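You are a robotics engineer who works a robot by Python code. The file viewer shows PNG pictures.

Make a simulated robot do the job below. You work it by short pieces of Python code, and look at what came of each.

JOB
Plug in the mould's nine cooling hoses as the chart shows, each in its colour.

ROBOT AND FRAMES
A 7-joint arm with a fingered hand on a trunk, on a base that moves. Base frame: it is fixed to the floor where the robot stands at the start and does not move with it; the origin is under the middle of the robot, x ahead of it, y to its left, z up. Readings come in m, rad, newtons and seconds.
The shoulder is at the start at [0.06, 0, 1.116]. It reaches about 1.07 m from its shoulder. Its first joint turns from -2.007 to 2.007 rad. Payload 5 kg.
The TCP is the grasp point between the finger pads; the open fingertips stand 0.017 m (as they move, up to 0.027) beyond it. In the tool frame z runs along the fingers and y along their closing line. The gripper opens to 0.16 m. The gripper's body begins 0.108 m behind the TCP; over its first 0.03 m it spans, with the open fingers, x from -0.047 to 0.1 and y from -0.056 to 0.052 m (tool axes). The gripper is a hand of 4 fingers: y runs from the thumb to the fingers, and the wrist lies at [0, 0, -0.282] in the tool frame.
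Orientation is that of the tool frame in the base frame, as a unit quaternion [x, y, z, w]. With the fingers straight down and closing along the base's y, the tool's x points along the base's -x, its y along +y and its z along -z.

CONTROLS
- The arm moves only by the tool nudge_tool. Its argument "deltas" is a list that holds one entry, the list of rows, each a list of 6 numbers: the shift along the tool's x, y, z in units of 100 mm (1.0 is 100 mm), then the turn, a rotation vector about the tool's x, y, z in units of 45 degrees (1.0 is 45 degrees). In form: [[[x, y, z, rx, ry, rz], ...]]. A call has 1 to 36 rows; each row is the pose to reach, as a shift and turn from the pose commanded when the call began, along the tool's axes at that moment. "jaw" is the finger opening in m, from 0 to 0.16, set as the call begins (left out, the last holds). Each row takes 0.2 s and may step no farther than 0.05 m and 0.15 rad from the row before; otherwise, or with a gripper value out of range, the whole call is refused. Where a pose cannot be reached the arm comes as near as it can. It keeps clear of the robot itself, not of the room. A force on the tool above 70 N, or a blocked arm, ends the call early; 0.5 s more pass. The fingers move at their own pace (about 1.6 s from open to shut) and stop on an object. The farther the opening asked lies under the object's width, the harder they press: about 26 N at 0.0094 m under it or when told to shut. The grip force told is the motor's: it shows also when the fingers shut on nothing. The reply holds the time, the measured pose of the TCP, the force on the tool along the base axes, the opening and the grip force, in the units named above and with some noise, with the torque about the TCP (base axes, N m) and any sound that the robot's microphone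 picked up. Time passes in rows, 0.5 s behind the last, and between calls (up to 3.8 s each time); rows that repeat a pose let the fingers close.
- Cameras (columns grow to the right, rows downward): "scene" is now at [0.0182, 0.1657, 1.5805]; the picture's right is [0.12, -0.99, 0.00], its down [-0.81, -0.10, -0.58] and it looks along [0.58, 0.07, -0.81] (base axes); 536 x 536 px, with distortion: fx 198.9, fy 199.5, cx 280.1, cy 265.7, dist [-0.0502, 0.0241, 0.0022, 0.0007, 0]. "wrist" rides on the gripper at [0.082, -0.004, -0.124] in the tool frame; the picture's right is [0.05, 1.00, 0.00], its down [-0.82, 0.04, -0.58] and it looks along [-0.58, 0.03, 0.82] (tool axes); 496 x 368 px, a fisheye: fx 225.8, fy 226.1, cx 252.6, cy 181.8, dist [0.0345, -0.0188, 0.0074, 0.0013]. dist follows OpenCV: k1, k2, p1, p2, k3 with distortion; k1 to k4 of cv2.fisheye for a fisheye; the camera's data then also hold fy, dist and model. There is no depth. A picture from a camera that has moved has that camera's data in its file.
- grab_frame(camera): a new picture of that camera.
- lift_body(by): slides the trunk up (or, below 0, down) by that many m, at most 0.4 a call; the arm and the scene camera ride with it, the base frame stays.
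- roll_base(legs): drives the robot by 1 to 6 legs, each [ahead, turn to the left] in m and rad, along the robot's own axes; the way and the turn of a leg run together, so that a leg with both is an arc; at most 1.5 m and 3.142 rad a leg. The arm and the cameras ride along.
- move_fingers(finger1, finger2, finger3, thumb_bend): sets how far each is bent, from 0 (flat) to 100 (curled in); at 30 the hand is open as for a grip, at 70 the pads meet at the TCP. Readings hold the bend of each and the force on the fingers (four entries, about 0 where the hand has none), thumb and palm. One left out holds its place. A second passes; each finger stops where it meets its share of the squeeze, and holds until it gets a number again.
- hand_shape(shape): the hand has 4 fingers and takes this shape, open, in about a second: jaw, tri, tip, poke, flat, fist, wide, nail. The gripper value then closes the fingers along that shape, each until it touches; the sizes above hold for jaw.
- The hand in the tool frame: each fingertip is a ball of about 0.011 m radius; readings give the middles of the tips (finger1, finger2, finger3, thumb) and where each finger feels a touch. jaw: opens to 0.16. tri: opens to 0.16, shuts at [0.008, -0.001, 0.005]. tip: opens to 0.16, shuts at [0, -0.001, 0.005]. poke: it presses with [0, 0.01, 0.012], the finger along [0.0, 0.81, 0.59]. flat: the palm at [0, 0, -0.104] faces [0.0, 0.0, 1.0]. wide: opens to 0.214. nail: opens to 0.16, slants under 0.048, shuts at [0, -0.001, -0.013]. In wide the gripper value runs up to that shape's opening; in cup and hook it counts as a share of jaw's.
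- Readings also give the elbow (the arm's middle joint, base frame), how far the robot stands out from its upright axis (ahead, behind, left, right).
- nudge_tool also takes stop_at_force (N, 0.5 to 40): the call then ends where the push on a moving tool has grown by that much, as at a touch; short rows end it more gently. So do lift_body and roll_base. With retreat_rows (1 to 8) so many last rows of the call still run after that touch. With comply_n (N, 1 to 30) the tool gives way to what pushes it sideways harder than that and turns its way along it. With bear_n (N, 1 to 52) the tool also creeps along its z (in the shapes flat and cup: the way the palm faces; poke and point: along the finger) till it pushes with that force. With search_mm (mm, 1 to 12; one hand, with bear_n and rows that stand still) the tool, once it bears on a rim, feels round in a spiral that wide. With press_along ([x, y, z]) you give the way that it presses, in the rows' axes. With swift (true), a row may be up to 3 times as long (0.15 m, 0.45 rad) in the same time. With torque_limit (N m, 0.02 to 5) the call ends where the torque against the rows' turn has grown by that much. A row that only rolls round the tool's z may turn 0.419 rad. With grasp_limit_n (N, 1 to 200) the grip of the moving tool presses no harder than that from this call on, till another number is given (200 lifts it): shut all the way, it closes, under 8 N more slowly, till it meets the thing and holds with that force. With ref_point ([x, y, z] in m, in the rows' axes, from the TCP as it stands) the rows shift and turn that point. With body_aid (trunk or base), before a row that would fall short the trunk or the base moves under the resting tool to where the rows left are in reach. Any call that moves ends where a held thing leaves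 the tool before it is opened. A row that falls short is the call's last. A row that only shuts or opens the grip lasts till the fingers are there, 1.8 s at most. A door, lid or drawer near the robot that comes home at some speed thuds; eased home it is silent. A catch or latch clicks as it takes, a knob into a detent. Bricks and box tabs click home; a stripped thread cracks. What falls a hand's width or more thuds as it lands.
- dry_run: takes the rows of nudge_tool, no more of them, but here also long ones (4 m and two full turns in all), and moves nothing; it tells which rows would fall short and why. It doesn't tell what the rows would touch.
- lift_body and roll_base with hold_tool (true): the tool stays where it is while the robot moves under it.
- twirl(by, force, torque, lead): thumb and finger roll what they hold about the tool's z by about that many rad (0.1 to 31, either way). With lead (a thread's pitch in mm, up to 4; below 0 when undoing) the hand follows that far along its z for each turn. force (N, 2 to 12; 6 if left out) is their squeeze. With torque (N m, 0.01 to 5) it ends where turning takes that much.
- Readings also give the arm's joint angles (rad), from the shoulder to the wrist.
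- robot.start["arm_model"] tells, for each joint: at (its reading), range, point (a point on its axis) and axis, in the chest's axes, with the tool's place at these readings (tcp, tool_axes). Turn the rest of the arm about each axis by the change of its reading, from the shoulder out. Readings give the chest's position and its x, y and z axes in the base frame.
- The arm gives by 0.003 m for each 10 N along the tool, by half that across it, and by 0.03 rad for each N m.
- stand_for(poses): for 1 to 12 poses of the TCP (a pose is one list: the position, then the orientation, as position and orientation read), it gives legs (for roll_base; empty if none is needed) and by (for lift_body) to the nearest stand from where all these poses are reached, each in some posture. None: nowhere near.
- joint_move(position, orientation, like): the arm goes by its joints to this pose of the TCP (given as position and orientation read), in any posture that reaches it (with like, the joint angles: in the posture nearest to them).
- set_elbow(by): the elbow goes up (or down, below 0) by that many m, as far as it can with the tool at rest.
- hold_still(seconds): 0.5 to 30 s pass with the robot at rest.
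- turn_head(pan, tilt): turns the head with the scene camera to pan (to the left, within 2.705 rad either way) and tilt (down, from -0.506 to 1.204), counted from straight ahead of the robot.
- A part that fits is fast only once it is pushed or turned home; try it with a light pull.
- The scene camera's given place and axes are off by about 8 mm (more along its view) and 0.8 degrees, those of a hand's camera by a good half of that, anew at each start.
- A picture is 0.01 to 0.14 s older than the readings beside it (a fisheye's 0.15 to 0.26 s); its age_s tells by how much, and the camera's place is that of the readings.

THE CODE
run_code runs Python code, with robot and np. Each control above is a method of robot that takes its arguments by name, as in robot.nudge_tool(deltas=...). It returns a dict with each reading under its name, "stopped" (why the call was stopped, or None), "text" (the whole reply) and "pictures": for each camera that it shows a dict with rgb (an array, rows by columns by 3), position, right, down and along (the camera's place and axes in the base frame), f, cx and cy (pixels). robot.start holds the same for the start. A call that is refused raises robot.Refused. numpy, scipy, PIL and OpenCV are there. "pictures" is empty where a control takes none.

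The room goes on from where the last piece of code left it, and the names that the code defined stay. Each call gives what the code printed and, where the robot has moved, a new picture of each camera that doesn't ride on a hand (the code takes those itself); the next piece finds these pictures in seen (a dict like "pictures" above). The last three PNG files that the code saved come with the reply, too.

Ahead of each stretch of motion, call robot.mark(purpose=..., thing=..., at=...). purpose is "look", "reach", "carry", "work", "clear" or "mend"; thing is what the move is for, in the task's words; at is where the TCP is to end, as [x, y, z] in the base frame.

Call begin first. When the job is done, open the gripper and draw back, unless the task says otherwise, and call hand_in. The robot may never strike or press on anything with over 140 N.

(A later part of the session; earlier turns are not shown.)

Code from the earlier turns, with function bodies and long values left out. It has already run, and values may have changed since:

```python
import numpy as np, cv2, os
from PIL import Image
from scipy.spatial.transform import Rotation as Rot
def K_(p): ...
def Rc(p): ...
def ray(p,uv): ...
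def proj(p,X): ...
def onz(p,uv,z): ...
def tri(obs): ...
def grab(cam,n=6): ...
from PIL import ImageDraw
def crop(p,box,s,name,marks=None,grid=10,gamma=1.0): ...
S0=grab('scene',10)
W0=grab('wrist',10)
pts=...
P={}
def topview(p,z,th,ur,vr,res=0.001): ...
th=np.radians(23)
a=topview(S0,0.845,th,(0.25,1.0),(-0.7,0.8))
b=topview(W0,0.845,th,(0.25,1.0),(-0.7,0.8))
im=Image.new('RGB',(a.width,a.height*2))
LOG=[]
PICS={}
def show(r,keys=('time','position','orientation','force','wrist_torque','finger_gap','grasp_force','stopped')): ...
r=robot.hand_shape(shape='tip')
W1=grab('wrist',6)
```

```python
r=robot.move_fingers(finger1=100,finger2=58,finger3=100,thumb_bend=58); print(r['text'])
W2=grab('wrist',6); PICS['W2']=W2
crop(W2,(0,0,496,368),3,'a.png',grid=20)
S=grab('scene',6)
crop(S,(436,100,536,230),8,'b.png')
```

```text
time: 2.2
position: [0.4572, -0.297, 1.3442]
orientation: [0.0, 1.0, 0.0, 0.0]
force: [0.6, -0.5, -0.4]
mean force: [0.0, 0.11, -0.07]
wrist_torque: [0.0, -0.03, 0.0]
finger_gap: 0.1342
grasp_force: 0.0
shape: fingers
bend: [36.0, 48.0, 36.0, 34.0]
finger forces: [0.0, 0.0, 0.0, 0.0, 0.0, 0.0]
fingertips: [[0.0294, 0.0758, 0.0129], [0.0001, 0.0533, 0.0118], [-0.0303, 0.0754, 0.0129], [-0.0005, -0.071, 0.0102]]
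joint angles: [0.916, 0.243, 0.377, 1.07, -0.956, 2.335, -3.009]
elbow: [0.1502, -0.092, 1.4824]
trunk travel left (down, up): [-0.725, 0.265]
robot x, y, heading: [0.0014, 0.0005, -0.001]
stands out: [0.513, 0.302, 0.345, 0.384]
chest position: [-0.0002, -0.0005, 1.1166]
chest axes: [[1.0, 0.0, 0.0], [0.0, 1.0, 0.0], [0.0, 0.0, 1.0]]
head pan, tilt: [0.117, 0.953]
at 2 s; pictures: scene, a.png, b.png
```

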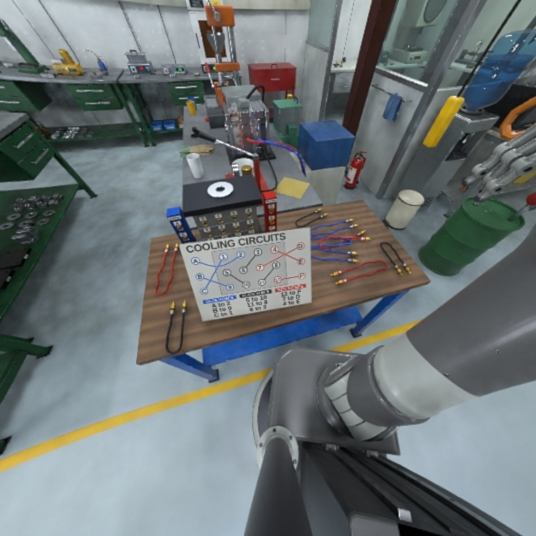

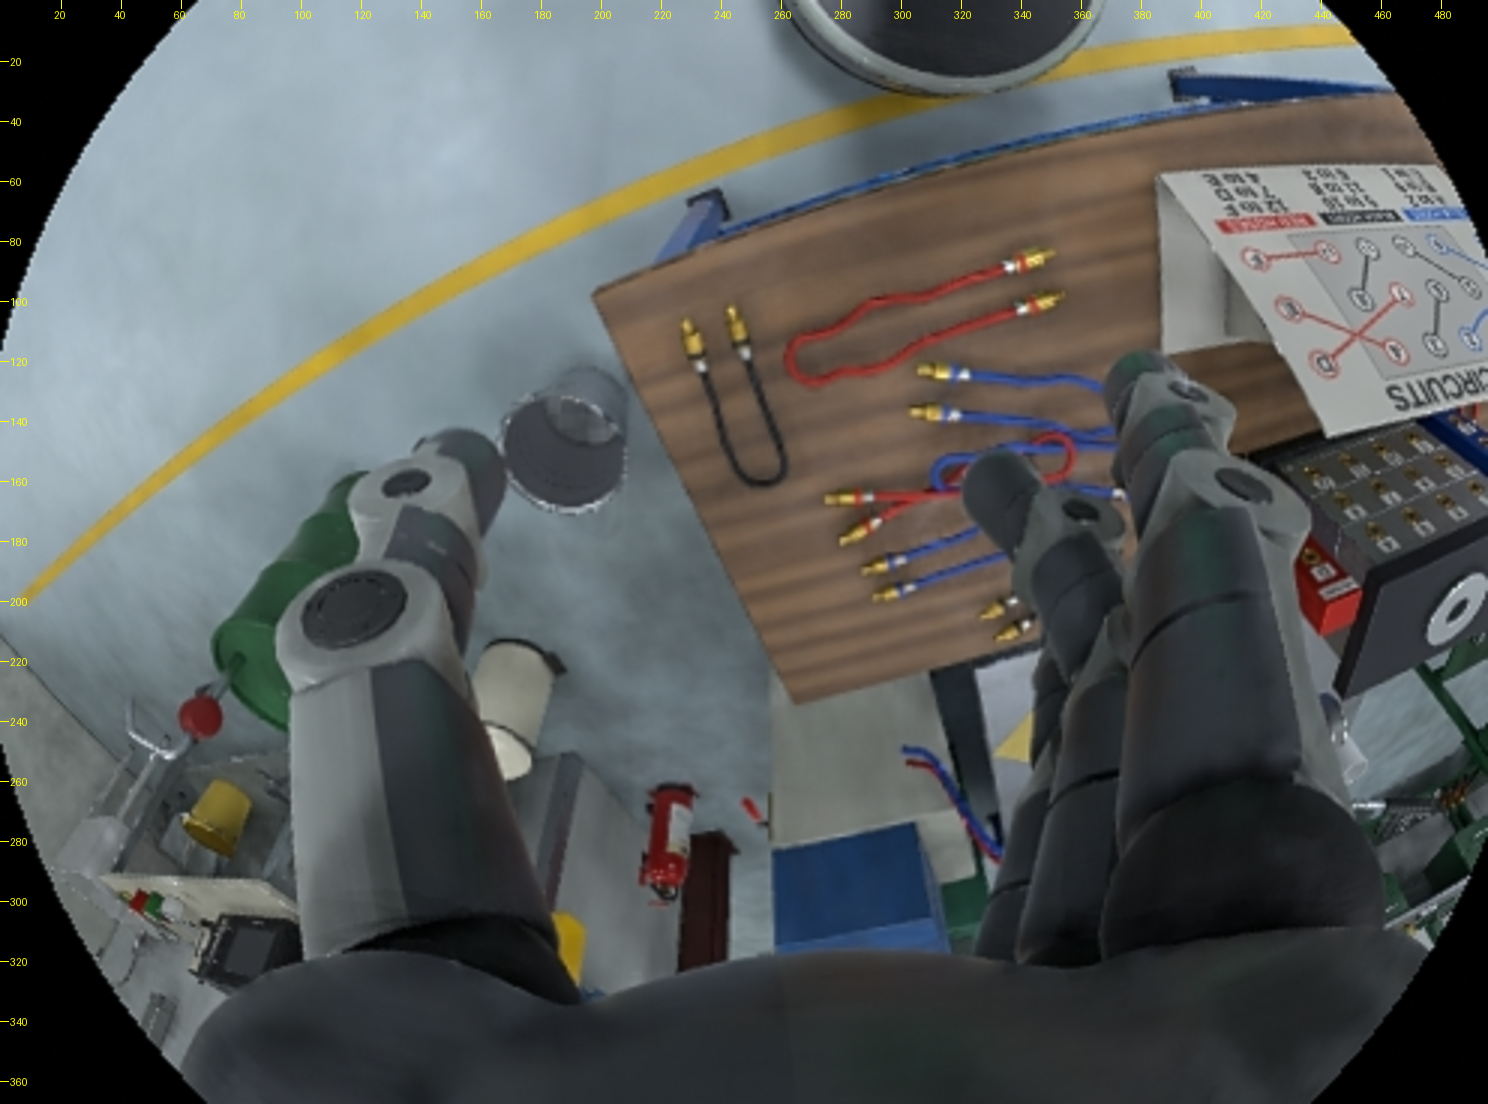

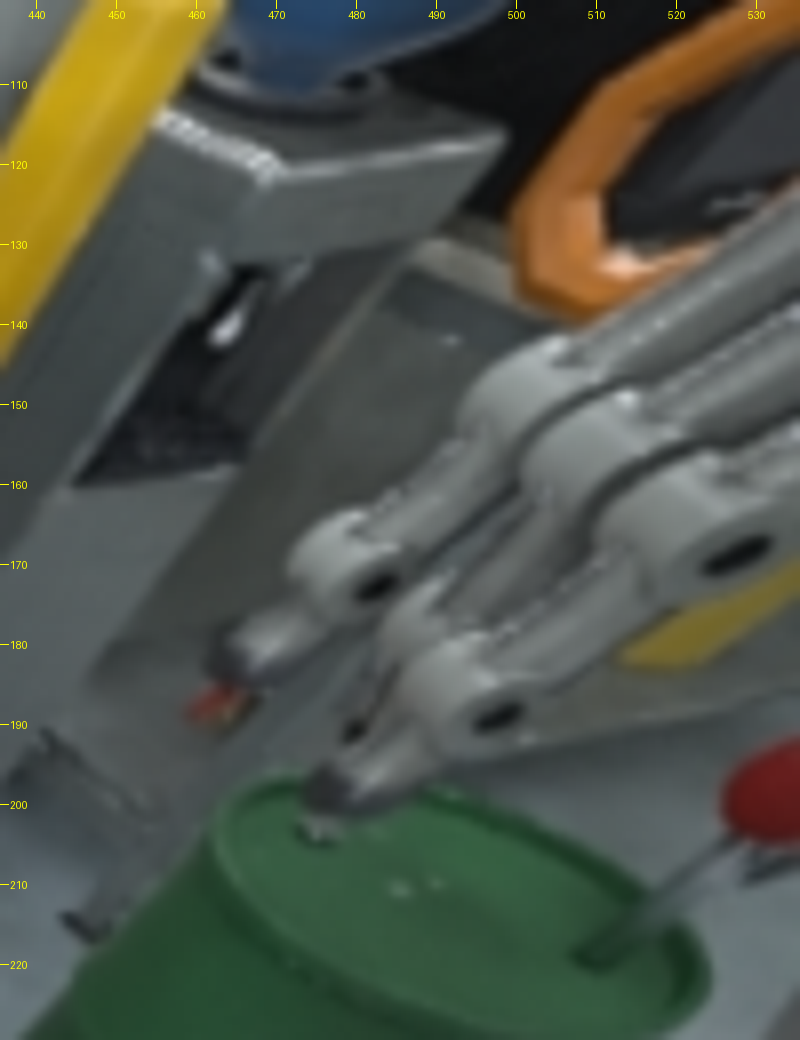

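```python
r=robot.hold_still(seconds=1.0); print(r['text'])
W2=grab('wrist',6); PICS['W2']=W2
crop(W2,(0,0,496,368),3,'a.png',grid=20)
S=grab('scene',6)
crop(S,(436,100,536,230),8,'b.png')
```

```text
time: 3.2
position: [0.4572, -0.297, 1.3442]
orientation: [0.0, 1.0, 0.0, 0.0]
force: [0.9, -0.8, 0.5]
mean force: [0.22, -0.11, -0.14]
wrist_torque: [-0.01, 0.02, 0.02]
finger_gap: 0.0671
grasp_force: 0.0
shape: fingers
bend: [59.0, 56.0, 59.0, 57.0]
finger forces: [0.0, 0.1, 0.1, 0.0, 0.0, 0.0]
fingertips: [[0.0299, 0.0265, 0.0173], [0.0005, 0.0377, 0.0067], [-0.0307, 0.0266, 0.0178], [0.0001, -0.0491, 0.0076]]
joint angles: [0.916, 0.243, 0.377, 1.07, -0.956, 2.335, -3.011]
elbow: [0.1502, -0.092, 1.4824]
trunk travel left (down, up): [-0.725, 0.265]
robot x, y, heading: [0.0014, 0.0005, -0.001]
stands out: [0.513, 0.302, 0.345, 0.384]
chest position: [-0.0002, -0.0004, 1.1166]
chest axes: [[1.0, 0.0, 0.0], [0.0, 1.0, 0.0], [0.0, 0.0, 1.0]]
head pan, tilt: [0.117, 0.953]
at 3 s; pictures: scene, a.png, b.png
```

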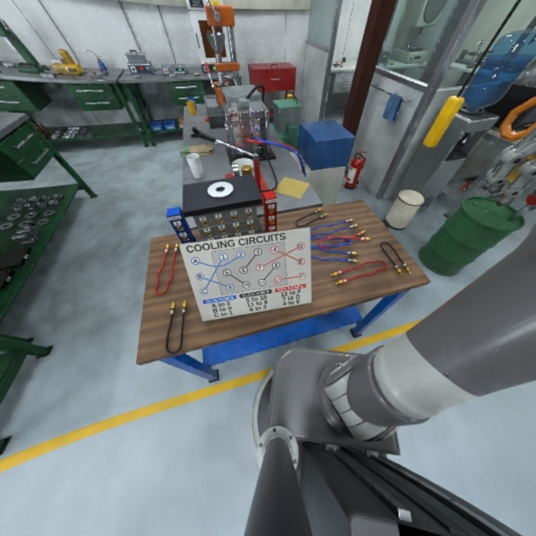

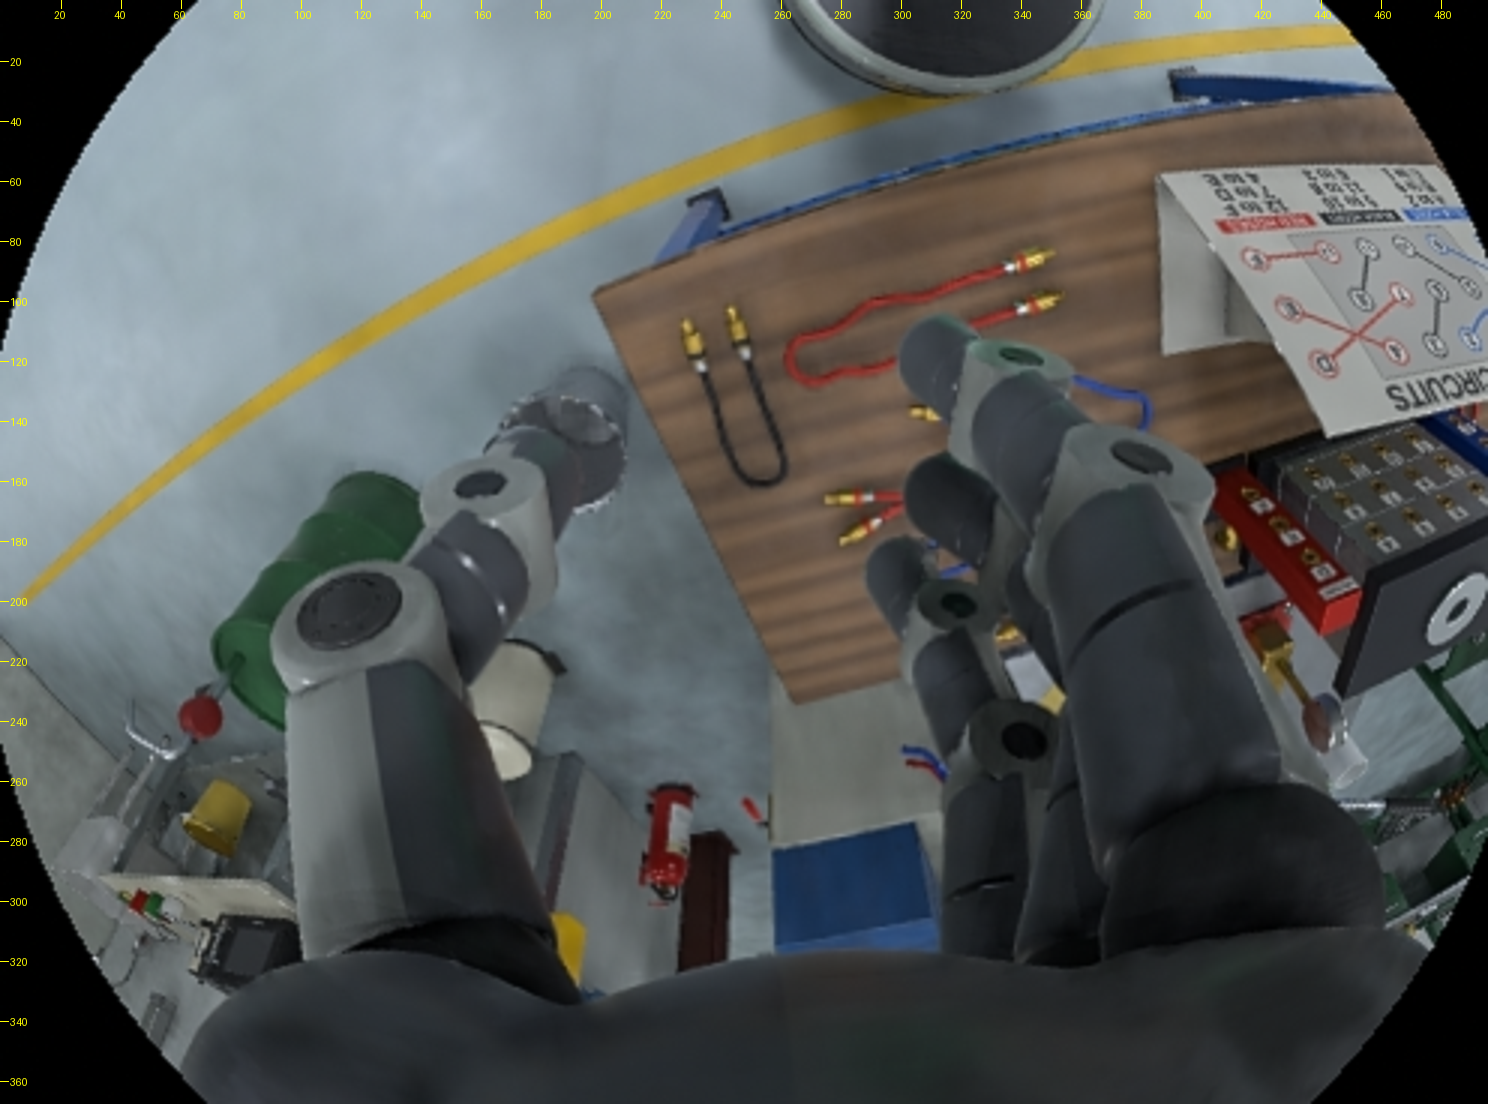

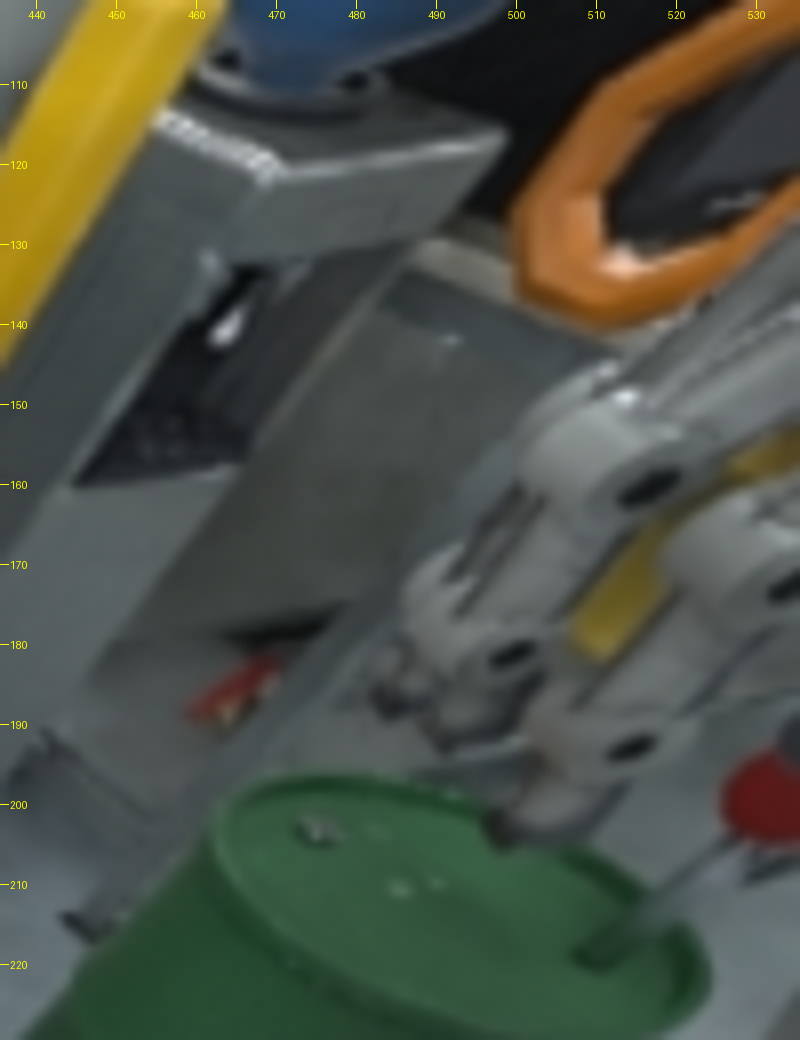

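```python
r=robot.hold_still(seconds=2.0); print(r['text'])
W2=grab('wrist',6); PICS['W2']=W2
crop(W2,(0,0,496,368),3,'a.png',grid=20)
```

```text
time: 5.2
position: [0.4572, -0.297, 1.3442]
orientation: [0.0, 1.0, 0.0, 0.0]
force: [1.1, -0.8, 0.6]
mean force: [0.07, 0.05, 0.25]
wrist_torque: [0.01, 0.01, -0.01]
finger_gap: 0.0247
grasp_force: 0.1
shape: fingers
bend: [80.0, 57.0, 80.0, 57.0]
finger forces: [0.0, 0.0, 0.0, 0.0, 0.0, 0.0]
fingertips: [[0.0305, -0.0134, -0.0041], [0.0004, 0.0371, 0.0065], [-0.0299, -0.015, -0.0041], [0.0, -0.0388, 0.0039]]
joint angles: [0.916, 0.243, 0.377, 1.07, -0.956, 2.335, -3.011]
elbow: [0.1502, -0.092, 1.4824]
trunk travel left (down, up): [-0.725, 0.265]
robot x, y, heading: [0.0014, 0.0005, -0.001]
stands out: [0.513, 0.302, 0.345, 0.384]
chest position: [-0.0002, -0.0004, 1.1166]
chest axes: [[1.0, 0.0, 0.0], [0.0, 1.0, 0.0], [0.0, 0.0, 1.0]]
head pan, tilt: [0.117, 0.953]
at 5 s; pictures: scene, a.png
```

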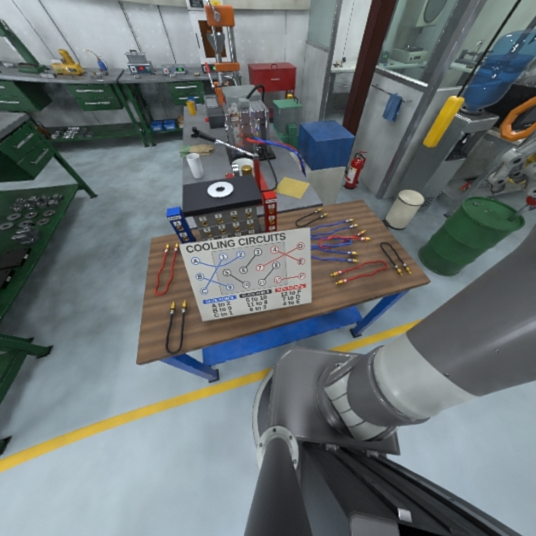

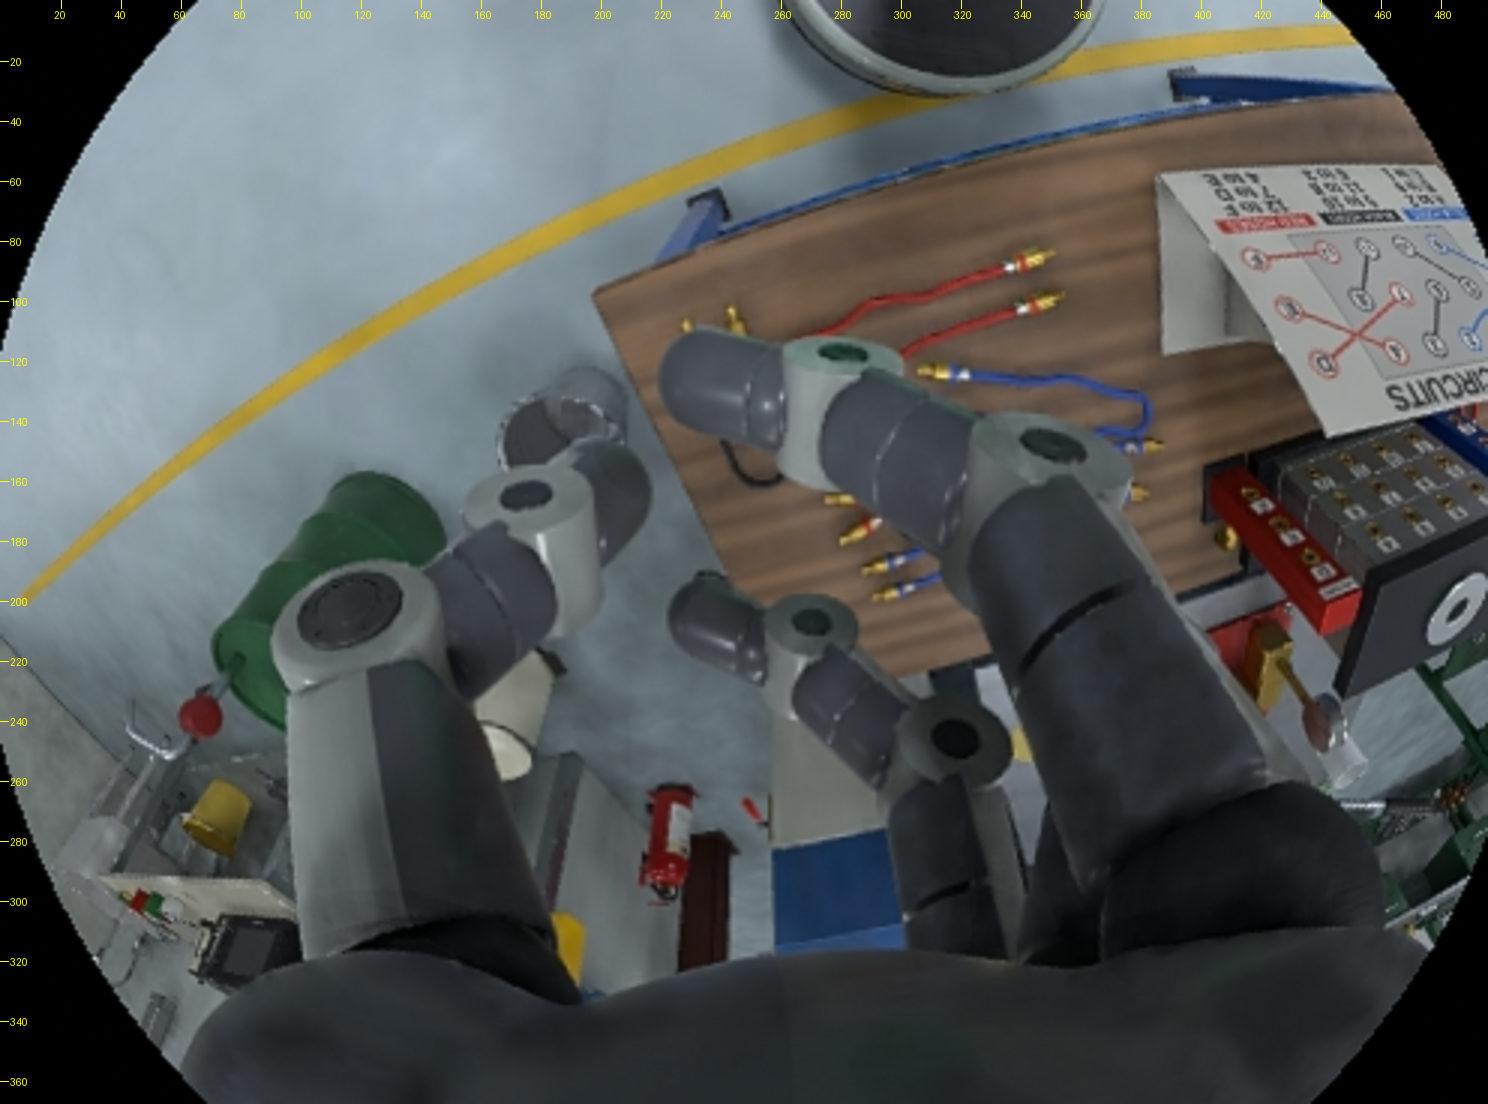

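```python
r=robot.hold_still(seconds=2.0); print(r['text'])
W2=grab('wrist',6); PICS['W2']=W2
crop(W2,(0,0,496,368),3,'a.png',grid=20)
```

```text
time: 7.2
position: [0.4572, -0.297, 1.3442]
orientation: [0.0, 1.0, 0.0, 0.0]
force: [-0.8, -0.1, -0.1]
mean force: [-0.09, -0.02, 0.07]
wrist_torque: [0.0, -0.02, -0.01]
finger_gap: 0.0319
grasp_force: 0.0
shape: fingers
bend: [91.0, 57.0, 91.0, 57.0]
finger forces: [0.0, 0.0, 0.0, 0.0, 0.0, 0.0]
fingertips: [[0.0297, -0.0262, -0.0291], [0.0004, 0.0371, 0.0065], [-0.0302, -0.0258, -0.0297], [0.0, -0.0388, 0.0039]]
joint angles: [0.916, 0.243, 0.377, 1.07, -0.956, 2.335, -3.011]
elbow: [0.1502, -0.092, 1.4824]
trunk travel left (down, up): [-0.725, 0.265]
robot x, y, heading: [0.0014, 0.0005, -0.001]
stands out: [0.513, 0.302, 0.345, 0.384]
chest position: [-0.0002, -0.0004, 1.1166]
chest axes: [[1.0, 0.0, 0.0], [0.0, 1.0, 0.0], [0.0, 0.0, 1.0]]
head pan, tilt: [0.117, 0.953]
at 7 s; pictures: scene, a.png
```

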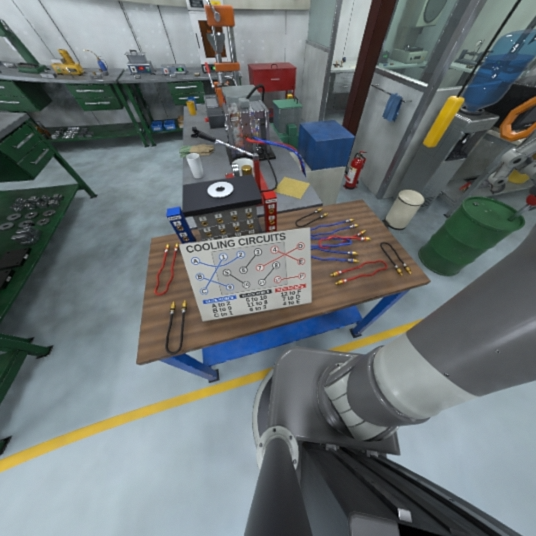

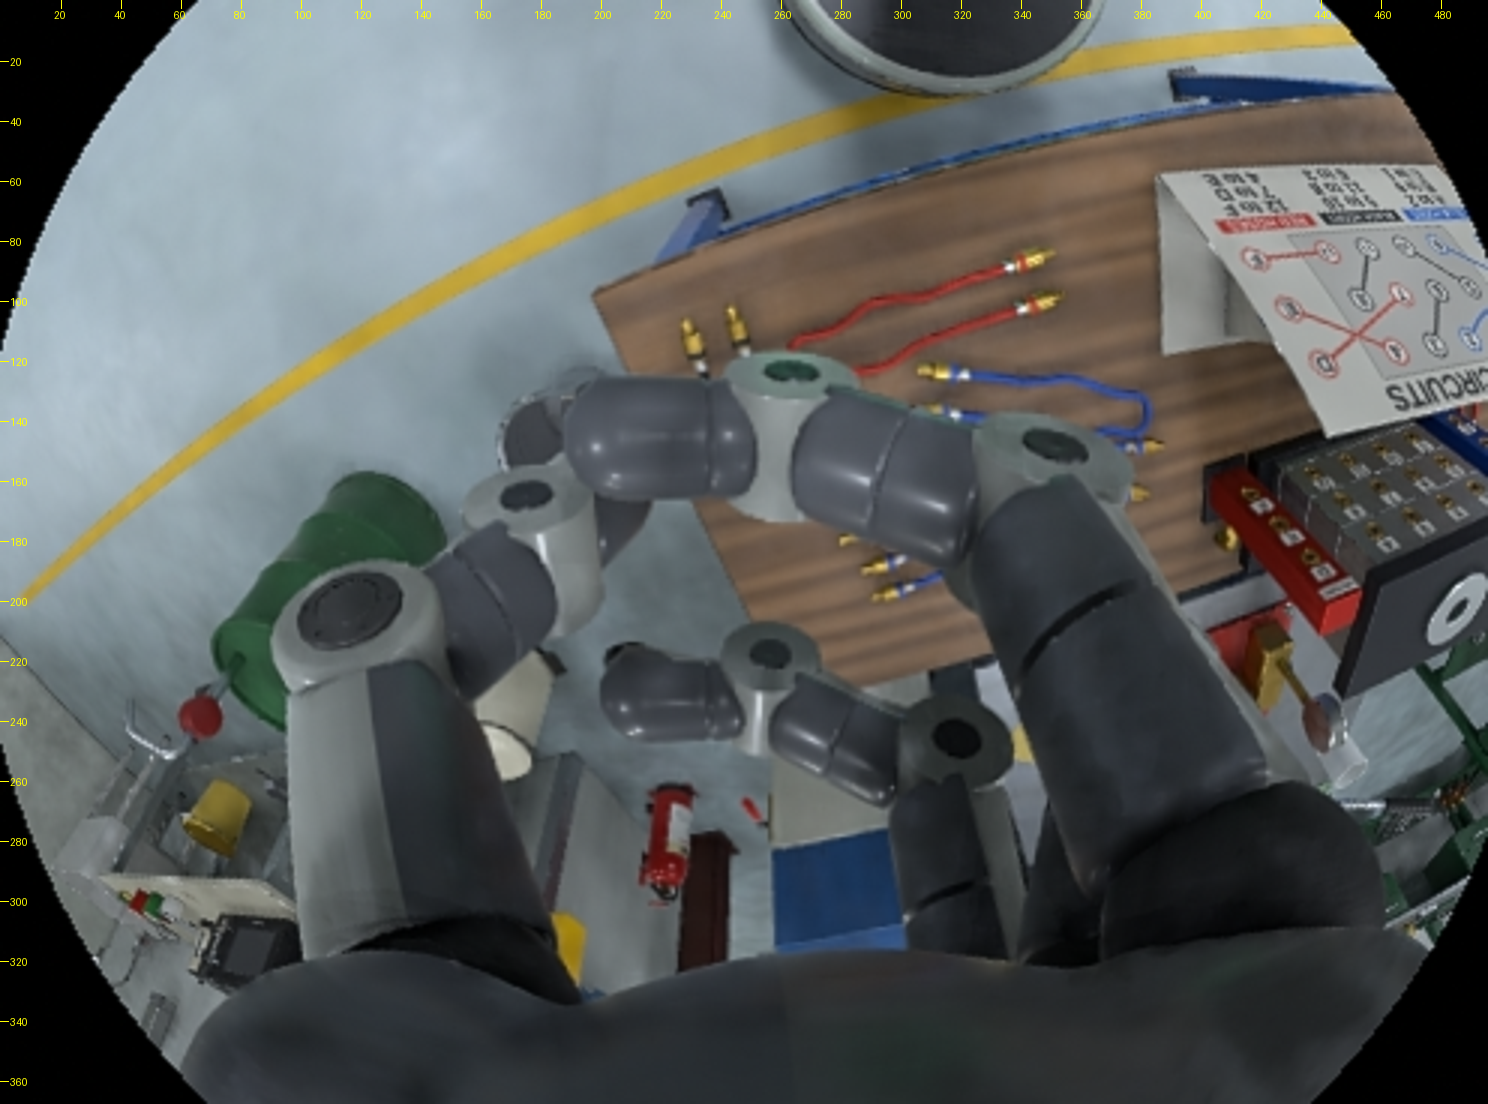

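```python
from scipy.spatial.transform import Slerp
from scipy.optimize import least_squares
TH=np.radians(23.0)
RT=Rot.from_euler('z',TH).as_matrix()   # table -> base
def B(p): return np.array(p,float)@RT.T
def T(p): return np.array(p,float)@RT
def ori(yaw=0,tilt=0,roll=0):
    """table frame: yaw of the plug's nose, tilt of the fingers toward the nose, roll about the nose axis (+: hand leans to the right)"""
    R0=np.array([[-1,0,0],[0,1,0],[0,0,-1.]])
    return RT@Rot.from_euler('z',yaw,degrees=True).as_matrix()@Rot.from_euler('x',roll,degrees=True).as_matrix()@Rot.from_euler('y',-tilt,degrees=True).as_matrix()@R0
AM=robot.start['arm_model']
def fk(q,chest=None,full=False):
    R=np.eye(3); t=np.zeros(3); pts=[]
    for i in range(7):
        a=np.array(AM['axis'][i]); a=a/np.linalg.norm(a); c=np.array(AM['point'][i])
        pts.append(R@c+t)
        Ri=Rot.from_rotvec(a*(q[i]-AM['at'][i])).as_matrix()
        t=t+R@(c-Ri@c); R=R@Ri
    p=R@np.array(AM['tcp'])+t; Rt=R@np.array(AM['tool_axes']).T
    if chest is not None:
        c0,A=chest; p=c0+A@p; Rt=A@Rt; pts=[c0+A@x for x in pts]
    return (p,Rt,np.array(pts)) if full else (p,Rt)
ST={'r':r}
def cur():
    r=ST['r']; return np.array(r['position']),Rot.from_quat(r['orientation']).as_matrix()
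def chest(r=None):
    r=r or ST['r']; return np.array(r['chest position']),np.array(r['chest axes']).T
ST['cmd']=cur()
def rows_for(poses,base=None):
    p0,R0=base or ST['cmd']
    out=[]
    for p,R in poses:
        out.append(list(R0.T@(p-p0)/0.1)+list(Rot.from_matrix(R0.T@R).as_rotvec()/(np.pi/4)))
    return [[float(x) for x in o] for o in out]
def path(wps,step=0.04,astep=0.12,base=None,ease=True,smooth=0.0):
    """rows through the waypoints, corners rounded by `smooth` (in rows), eased at the ends"""
    P=[base or ST['cmd']]+list(wps)
    ps=[P[0][0]]; qs=[Rot.from_matrix(P[0][1])]
    dt=0.05
    for (pa,Ra),(pb,Rb) in zip(P[:-1],P[1:]):
        rv=Rot.from_matrix(Ra.T@Rb).as_rotvec()
        L=max(np.linalg.norm(pb-pa)/step,np.linalg.norm(rv)/astep)
        n=max(1,int(np.ceil(L/dt)))
        for k in range(1,n+1):
            ps.append(pa+(pb-pa)*k/n); qs.append(Rot.from_matrix(Ra)*Rot.from_rotvec(rv*k/n))
    ps=np.array(ps); Q=np.array([q.as_quat() for q in qs])
    for i in range(1,len(Q)):
        if Q[i]@Q[i-1]<0: Q[i]=-Q[i]
    w=int(max(smooth,2.0 if ease else 0)/dt)
    if w>1:
        k=np.hanning(w+2)[1:-1]; k/=k.sum()
        def sm(A):
            Ap=np.vstack([np.repeat(A[:1],w-1,0),A,np.repeat(A[-1:],w-1,0)])
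            return np.stack([np.convolve(Ap[:,j],k,'valid') for j in range(A.shape[1])],1)
        ps=sm(ps); Q=sm(Q)
        cut=int(w*0.2); ps=np.vstack([ps[cut:len(ps)-cut-1],ps[-1:]]); Q=np.vstack([Q[cut:len(Q)-cut-1],Q[-1:]])
    n=max(1,int(np.ceil((len(ps)-1)*dt)))
    idx=np.round(np.linspace(0,len(ps)-1,n+1)).astype(int)[1:]
    return [(ps[i],Rot.from_quat(Q[i]/np.linalg.norm(Q[i])).as_matrix()) for i in idx]
def brief(r):
    p=np.array(r['position']); 
    print('t',r['time'],'uvz',T(p),'F(uvz)',T(r.get('mean force') or r['force']).round(1),'Tq',T(r['wrist_torque']).round(2),'gap',r['finger_gap'],'grip',r['grasp_force'],'stop',r['stopped'])
    print('   q',r['joint angles'],'elbow',T(r['elbow']).round(3),'chest z',r['chest position'][2])
    known=('time','position','orientation','force','mean force','wrist_torque','finger_gap','grasp_force','shape','bend','finger forces','fingertips','joint angles','elbow','trunk','robot x','stands','chest','head')
    for l in r['text'].split('\n'):
        if not l.startswith(known): print('   >>',l)
def run(poses,quiet=False,**kw):
    poses=list(poses)
    while poses:
        part,poses=poses[:36],poses[36:]
        r=robot.nudge_tool(deltas=[rows_for(part)],**kw); ST['r']=r; LOG.append(r['text'])
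        kw.pop('jaw',None)
        p,R=cur()
        off=np.linalg.norm(p-part[-1][0]); aoff=Rot.from_matrix(R.T@part[-1][1]).magnitude()
        if r['stopped'] or 'bear_n' in kw or 'comply_n' in kw or off>0.012 or aoff>0.08:
            ST['cmd']=(p,R)
            if not quiet: print('   (ended %.4f m, %.3f rad off the last row)'%(off,aoff))
            break
        ST['cmd']=part[-1]
    if not quiet: brief(r)
    return r
def dry(poses):
    poses=list(poses)
    if len(poses)>36: poses=[poses[i] for i in np.round(np.linspace(0,len(poses)-1,36)).astype(int)]
    d=robot.dry_run(deltas=[rows_for(poses)]); return d
print(fk(r['joint angles'],chest()))
for k in P: print(k,T(P[k]))
d=dry(path([(B([0.62,0.12,1.22]),ori(0,15))])); print(d)
```

```text
(array([ 0.4571, -0.2965,  1.3456]), array([[-1.    , -0.0019,  0.0013],
       [-0.0019,  1.    , -0.0002],
       [-0.0013, -0.0002, -1.    ]]))
tabFR [ 0.3235 -0.626   0.8329]
tabBR [ 0.9289 -0.6267  0.8343]
k1a [ 0.4257 -0.5543  0.8467]
k1b [ 0.4277 -0.5092  0.8475]
r1a [ 0.4214 -0.2439  0.8552]
r1b [ 0.4658 -0.2412  0.8572]
b1a [ 0.5147 -0.3121  0.8564]
b1b [ 0.5563 -0.3312  0.8545]
r2a [ 0.6215 -0.4416  0.8524]
r2b [ 0.6575 -0.442   0.85  ]
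b2a [ 0.7139 -0.4287  0.8549]
b2b [ 0.759  -0.4272  0.854 ]
k2a [ 0.8261 -0.306   0.857 ]
k2b [ 0.875  -0.2928  0.8544]
chartBR [ 0.3674 -0.07    0.8517]
chartTR [ 0.5177 -0.0857  1.1162]
p4 [0.7295 0.0899 1.0338]
p3 [0.728  0.15   1.0352]
p2 [0.7262 0.2089 1.0379]
p1 [0.727  0.2688 1.0365]
p8 [0.7294 0.0916 0.9726]
p7 [0.7271 0.15   0.9744]
ring [0.8082 0.1788 1.1217]
topFR [0.719  0.0323 1.1019]
{'stopped': None, 'text': 'every row is in reach\nfingertips at the last pose, as now bent (base frame): [[0.5, 0.315, 1.241], [0.511, 0.388, 1.215], [0.554, 0.337, 1.256], [0.54, 0.318, 1.217]]', 'every row is in reach': '', 'fingertips at the last pose, as now bent (base frame)': [[0.5, 0.315, 1.241], [0.511, 0.388, 1.215], [0.554, 0.337, 1.256], [0.54, 0.318, 1.217]], 'pictures': {}}
at 7 s; pictures: scene
```

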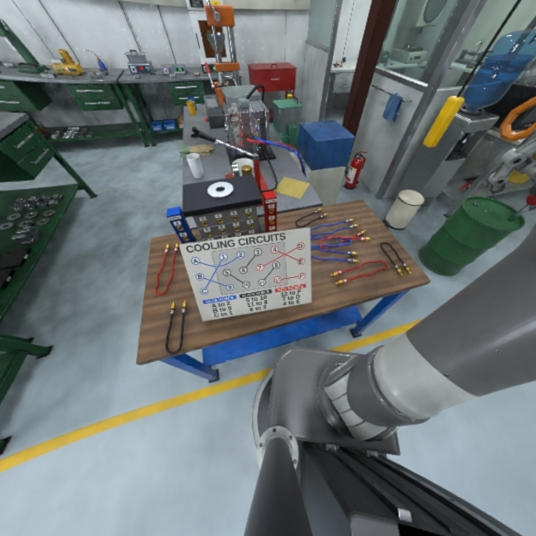

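```python
robot.mark(purpose='look',thing='mould ports behind the chart',at=list(B([0.62,0.12,1.22])))
r=robot.move_fingers(finger1=0); ST['r']=r
r=robot.lift_body(by=0.24,hold_tool=True); ST['r']=r; print(r['text']); ST['cmd']=cur()
S1=grab('scene',8); PICS['S1']=S1
W3=grab('wrist',6); PICS['W3']=W3
crop(S1,(160,200,420,380),6,'a.png')
crop(W3,(0,0,496,368),3,'b.png',grid=20)
```

```text
time: 12.7
position: [0.4574, -0.2968, 1.3437]
orientation: [0.0, 1.0, 0.0, 0.0]
force: [0.1, -0.3, -1.2]
wrist_torque: [0.0, 0.0, -0.02]
finger_gap: 0.1542
grasp_force: 0.0
shape: fingers
bend: [0.0, 57.0, 100.0, 57.0]
finger forces: [0.1, 0.0, 0.0, 0.0, 0.1, 0.0]
fingertips: [[0.0303, 0.127, -0.0165], [0.0004, 0.0371, 0.0065], [-0.0295, -0.025, -0.0519], [0.0, -0.0388, 0.0039]]
joint angles: [0.974, 0.208, 0.38, 1.735, -0.494, 1.438, -2.555]
elbow: [0.1382, -0.0875, 1.7262]
trunk travel left (down, up): [-0.965, 0.025]
robot x, y, heading: [0.0014, 0.0005, -0.001]
stands out: [0.523, 0.302, 0.345, 0.384]
chest position: [0.0001, -0.0005, 1.3551]
chest axes: [[1.0, 0.0, -0.0001], [0.0, 1.0, -0.0001], [0.0001, 0.0001, 1.0]]
head pan, tilt: [0.117, 0.953]
at 13 s; pictures: scene, a.png, b.png
```

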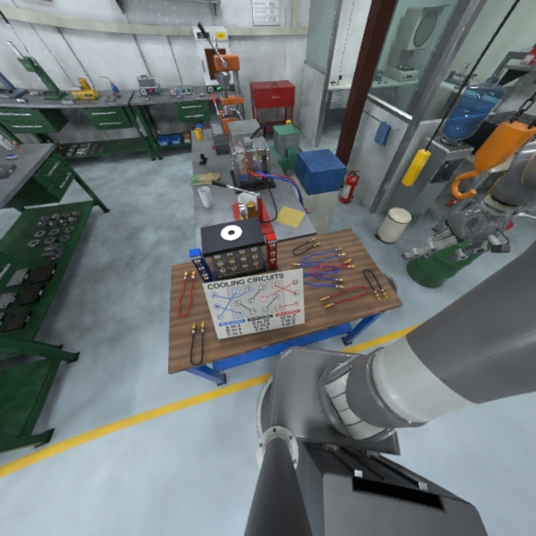

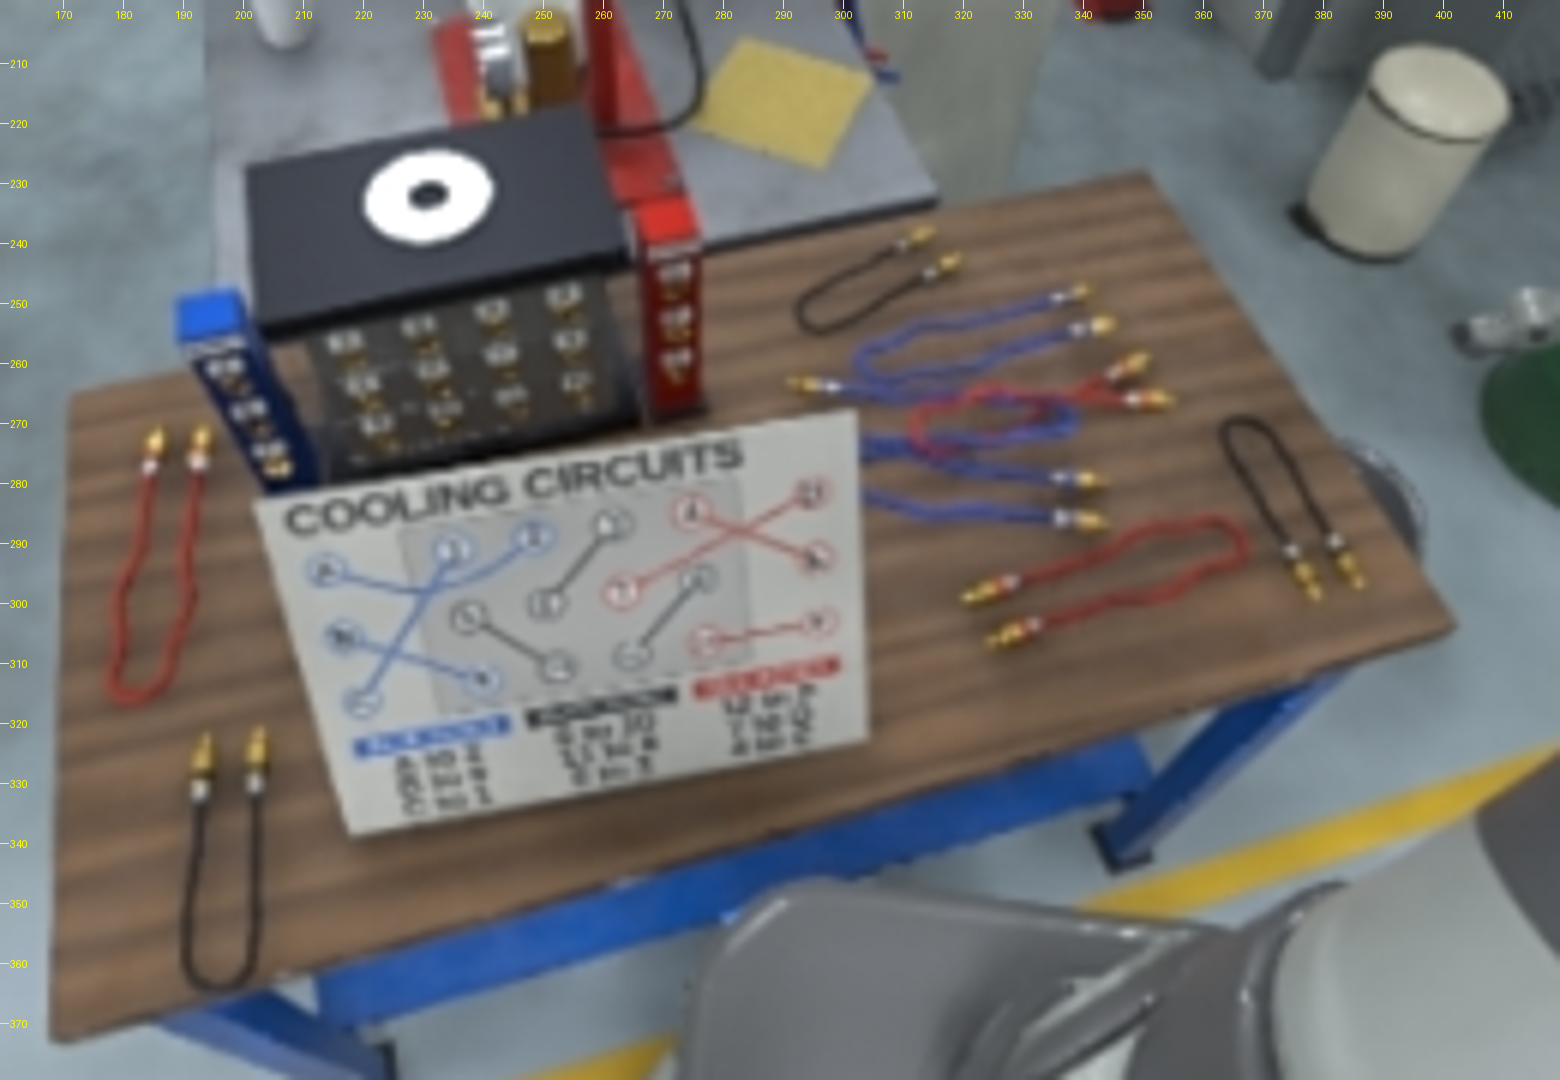

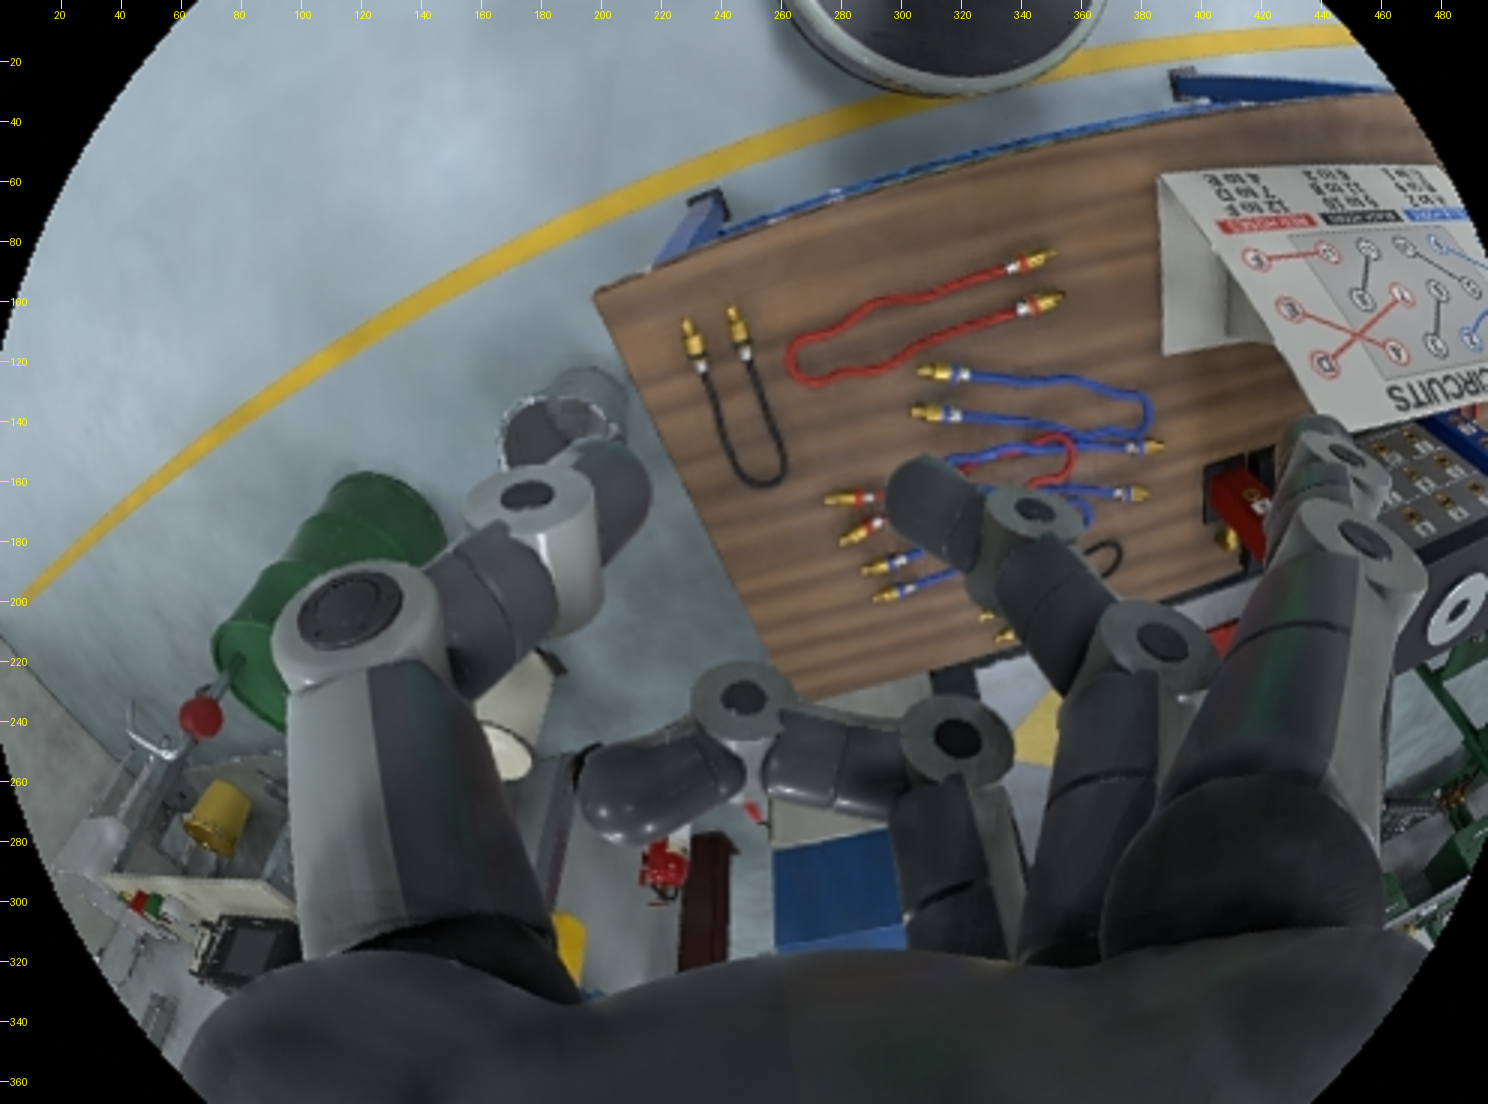

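```python
def wpic(name,n=5):
    p=grab('wrist',n); p['tool']=cur(); p['tips']=ST['r']['fingertips']; PICS[name]=p; return p
for k in ['W0','W1','W2']: PICS[k]['tool']=(np.array([0.4572,-0.297,1.3442]),Rot.from_quat([0,1,0,0]).as_matrix())
PICS['W3']['tool']=cur()
robot.mark(purpose='look',thing='mould ports behind the chart',at=list(B([0.62,0.14,1.2])))
r=run(path([(B([0.60,-0.24,1.10]),ori(0,0))]))
W=wpic('W4'); crop(W,(0,0,496,368),3,'a.png',grid=20)
S=grab('scene',4); crop(S,(200,150,460,380),5,'b.png')
```

```text
t 15.8 uvz [ 0.5992 -0.2409  1.1003] F(uvz) [-0.9  1.   0.5] Tq [ 0.    0.   -0.01] gap 0.1542 grip 0.0 stop None
   q [0.309, 0.74, 0.454, 1.656, -0.674, 0.983, -1.908] elbow [ 0.286 -0.197  1.619] chest z 1.3551
   >> joints allow a turn about the tool's z of: [6.283, -1.222]
at 16 s; pictures: scene, a.png, b.png
```

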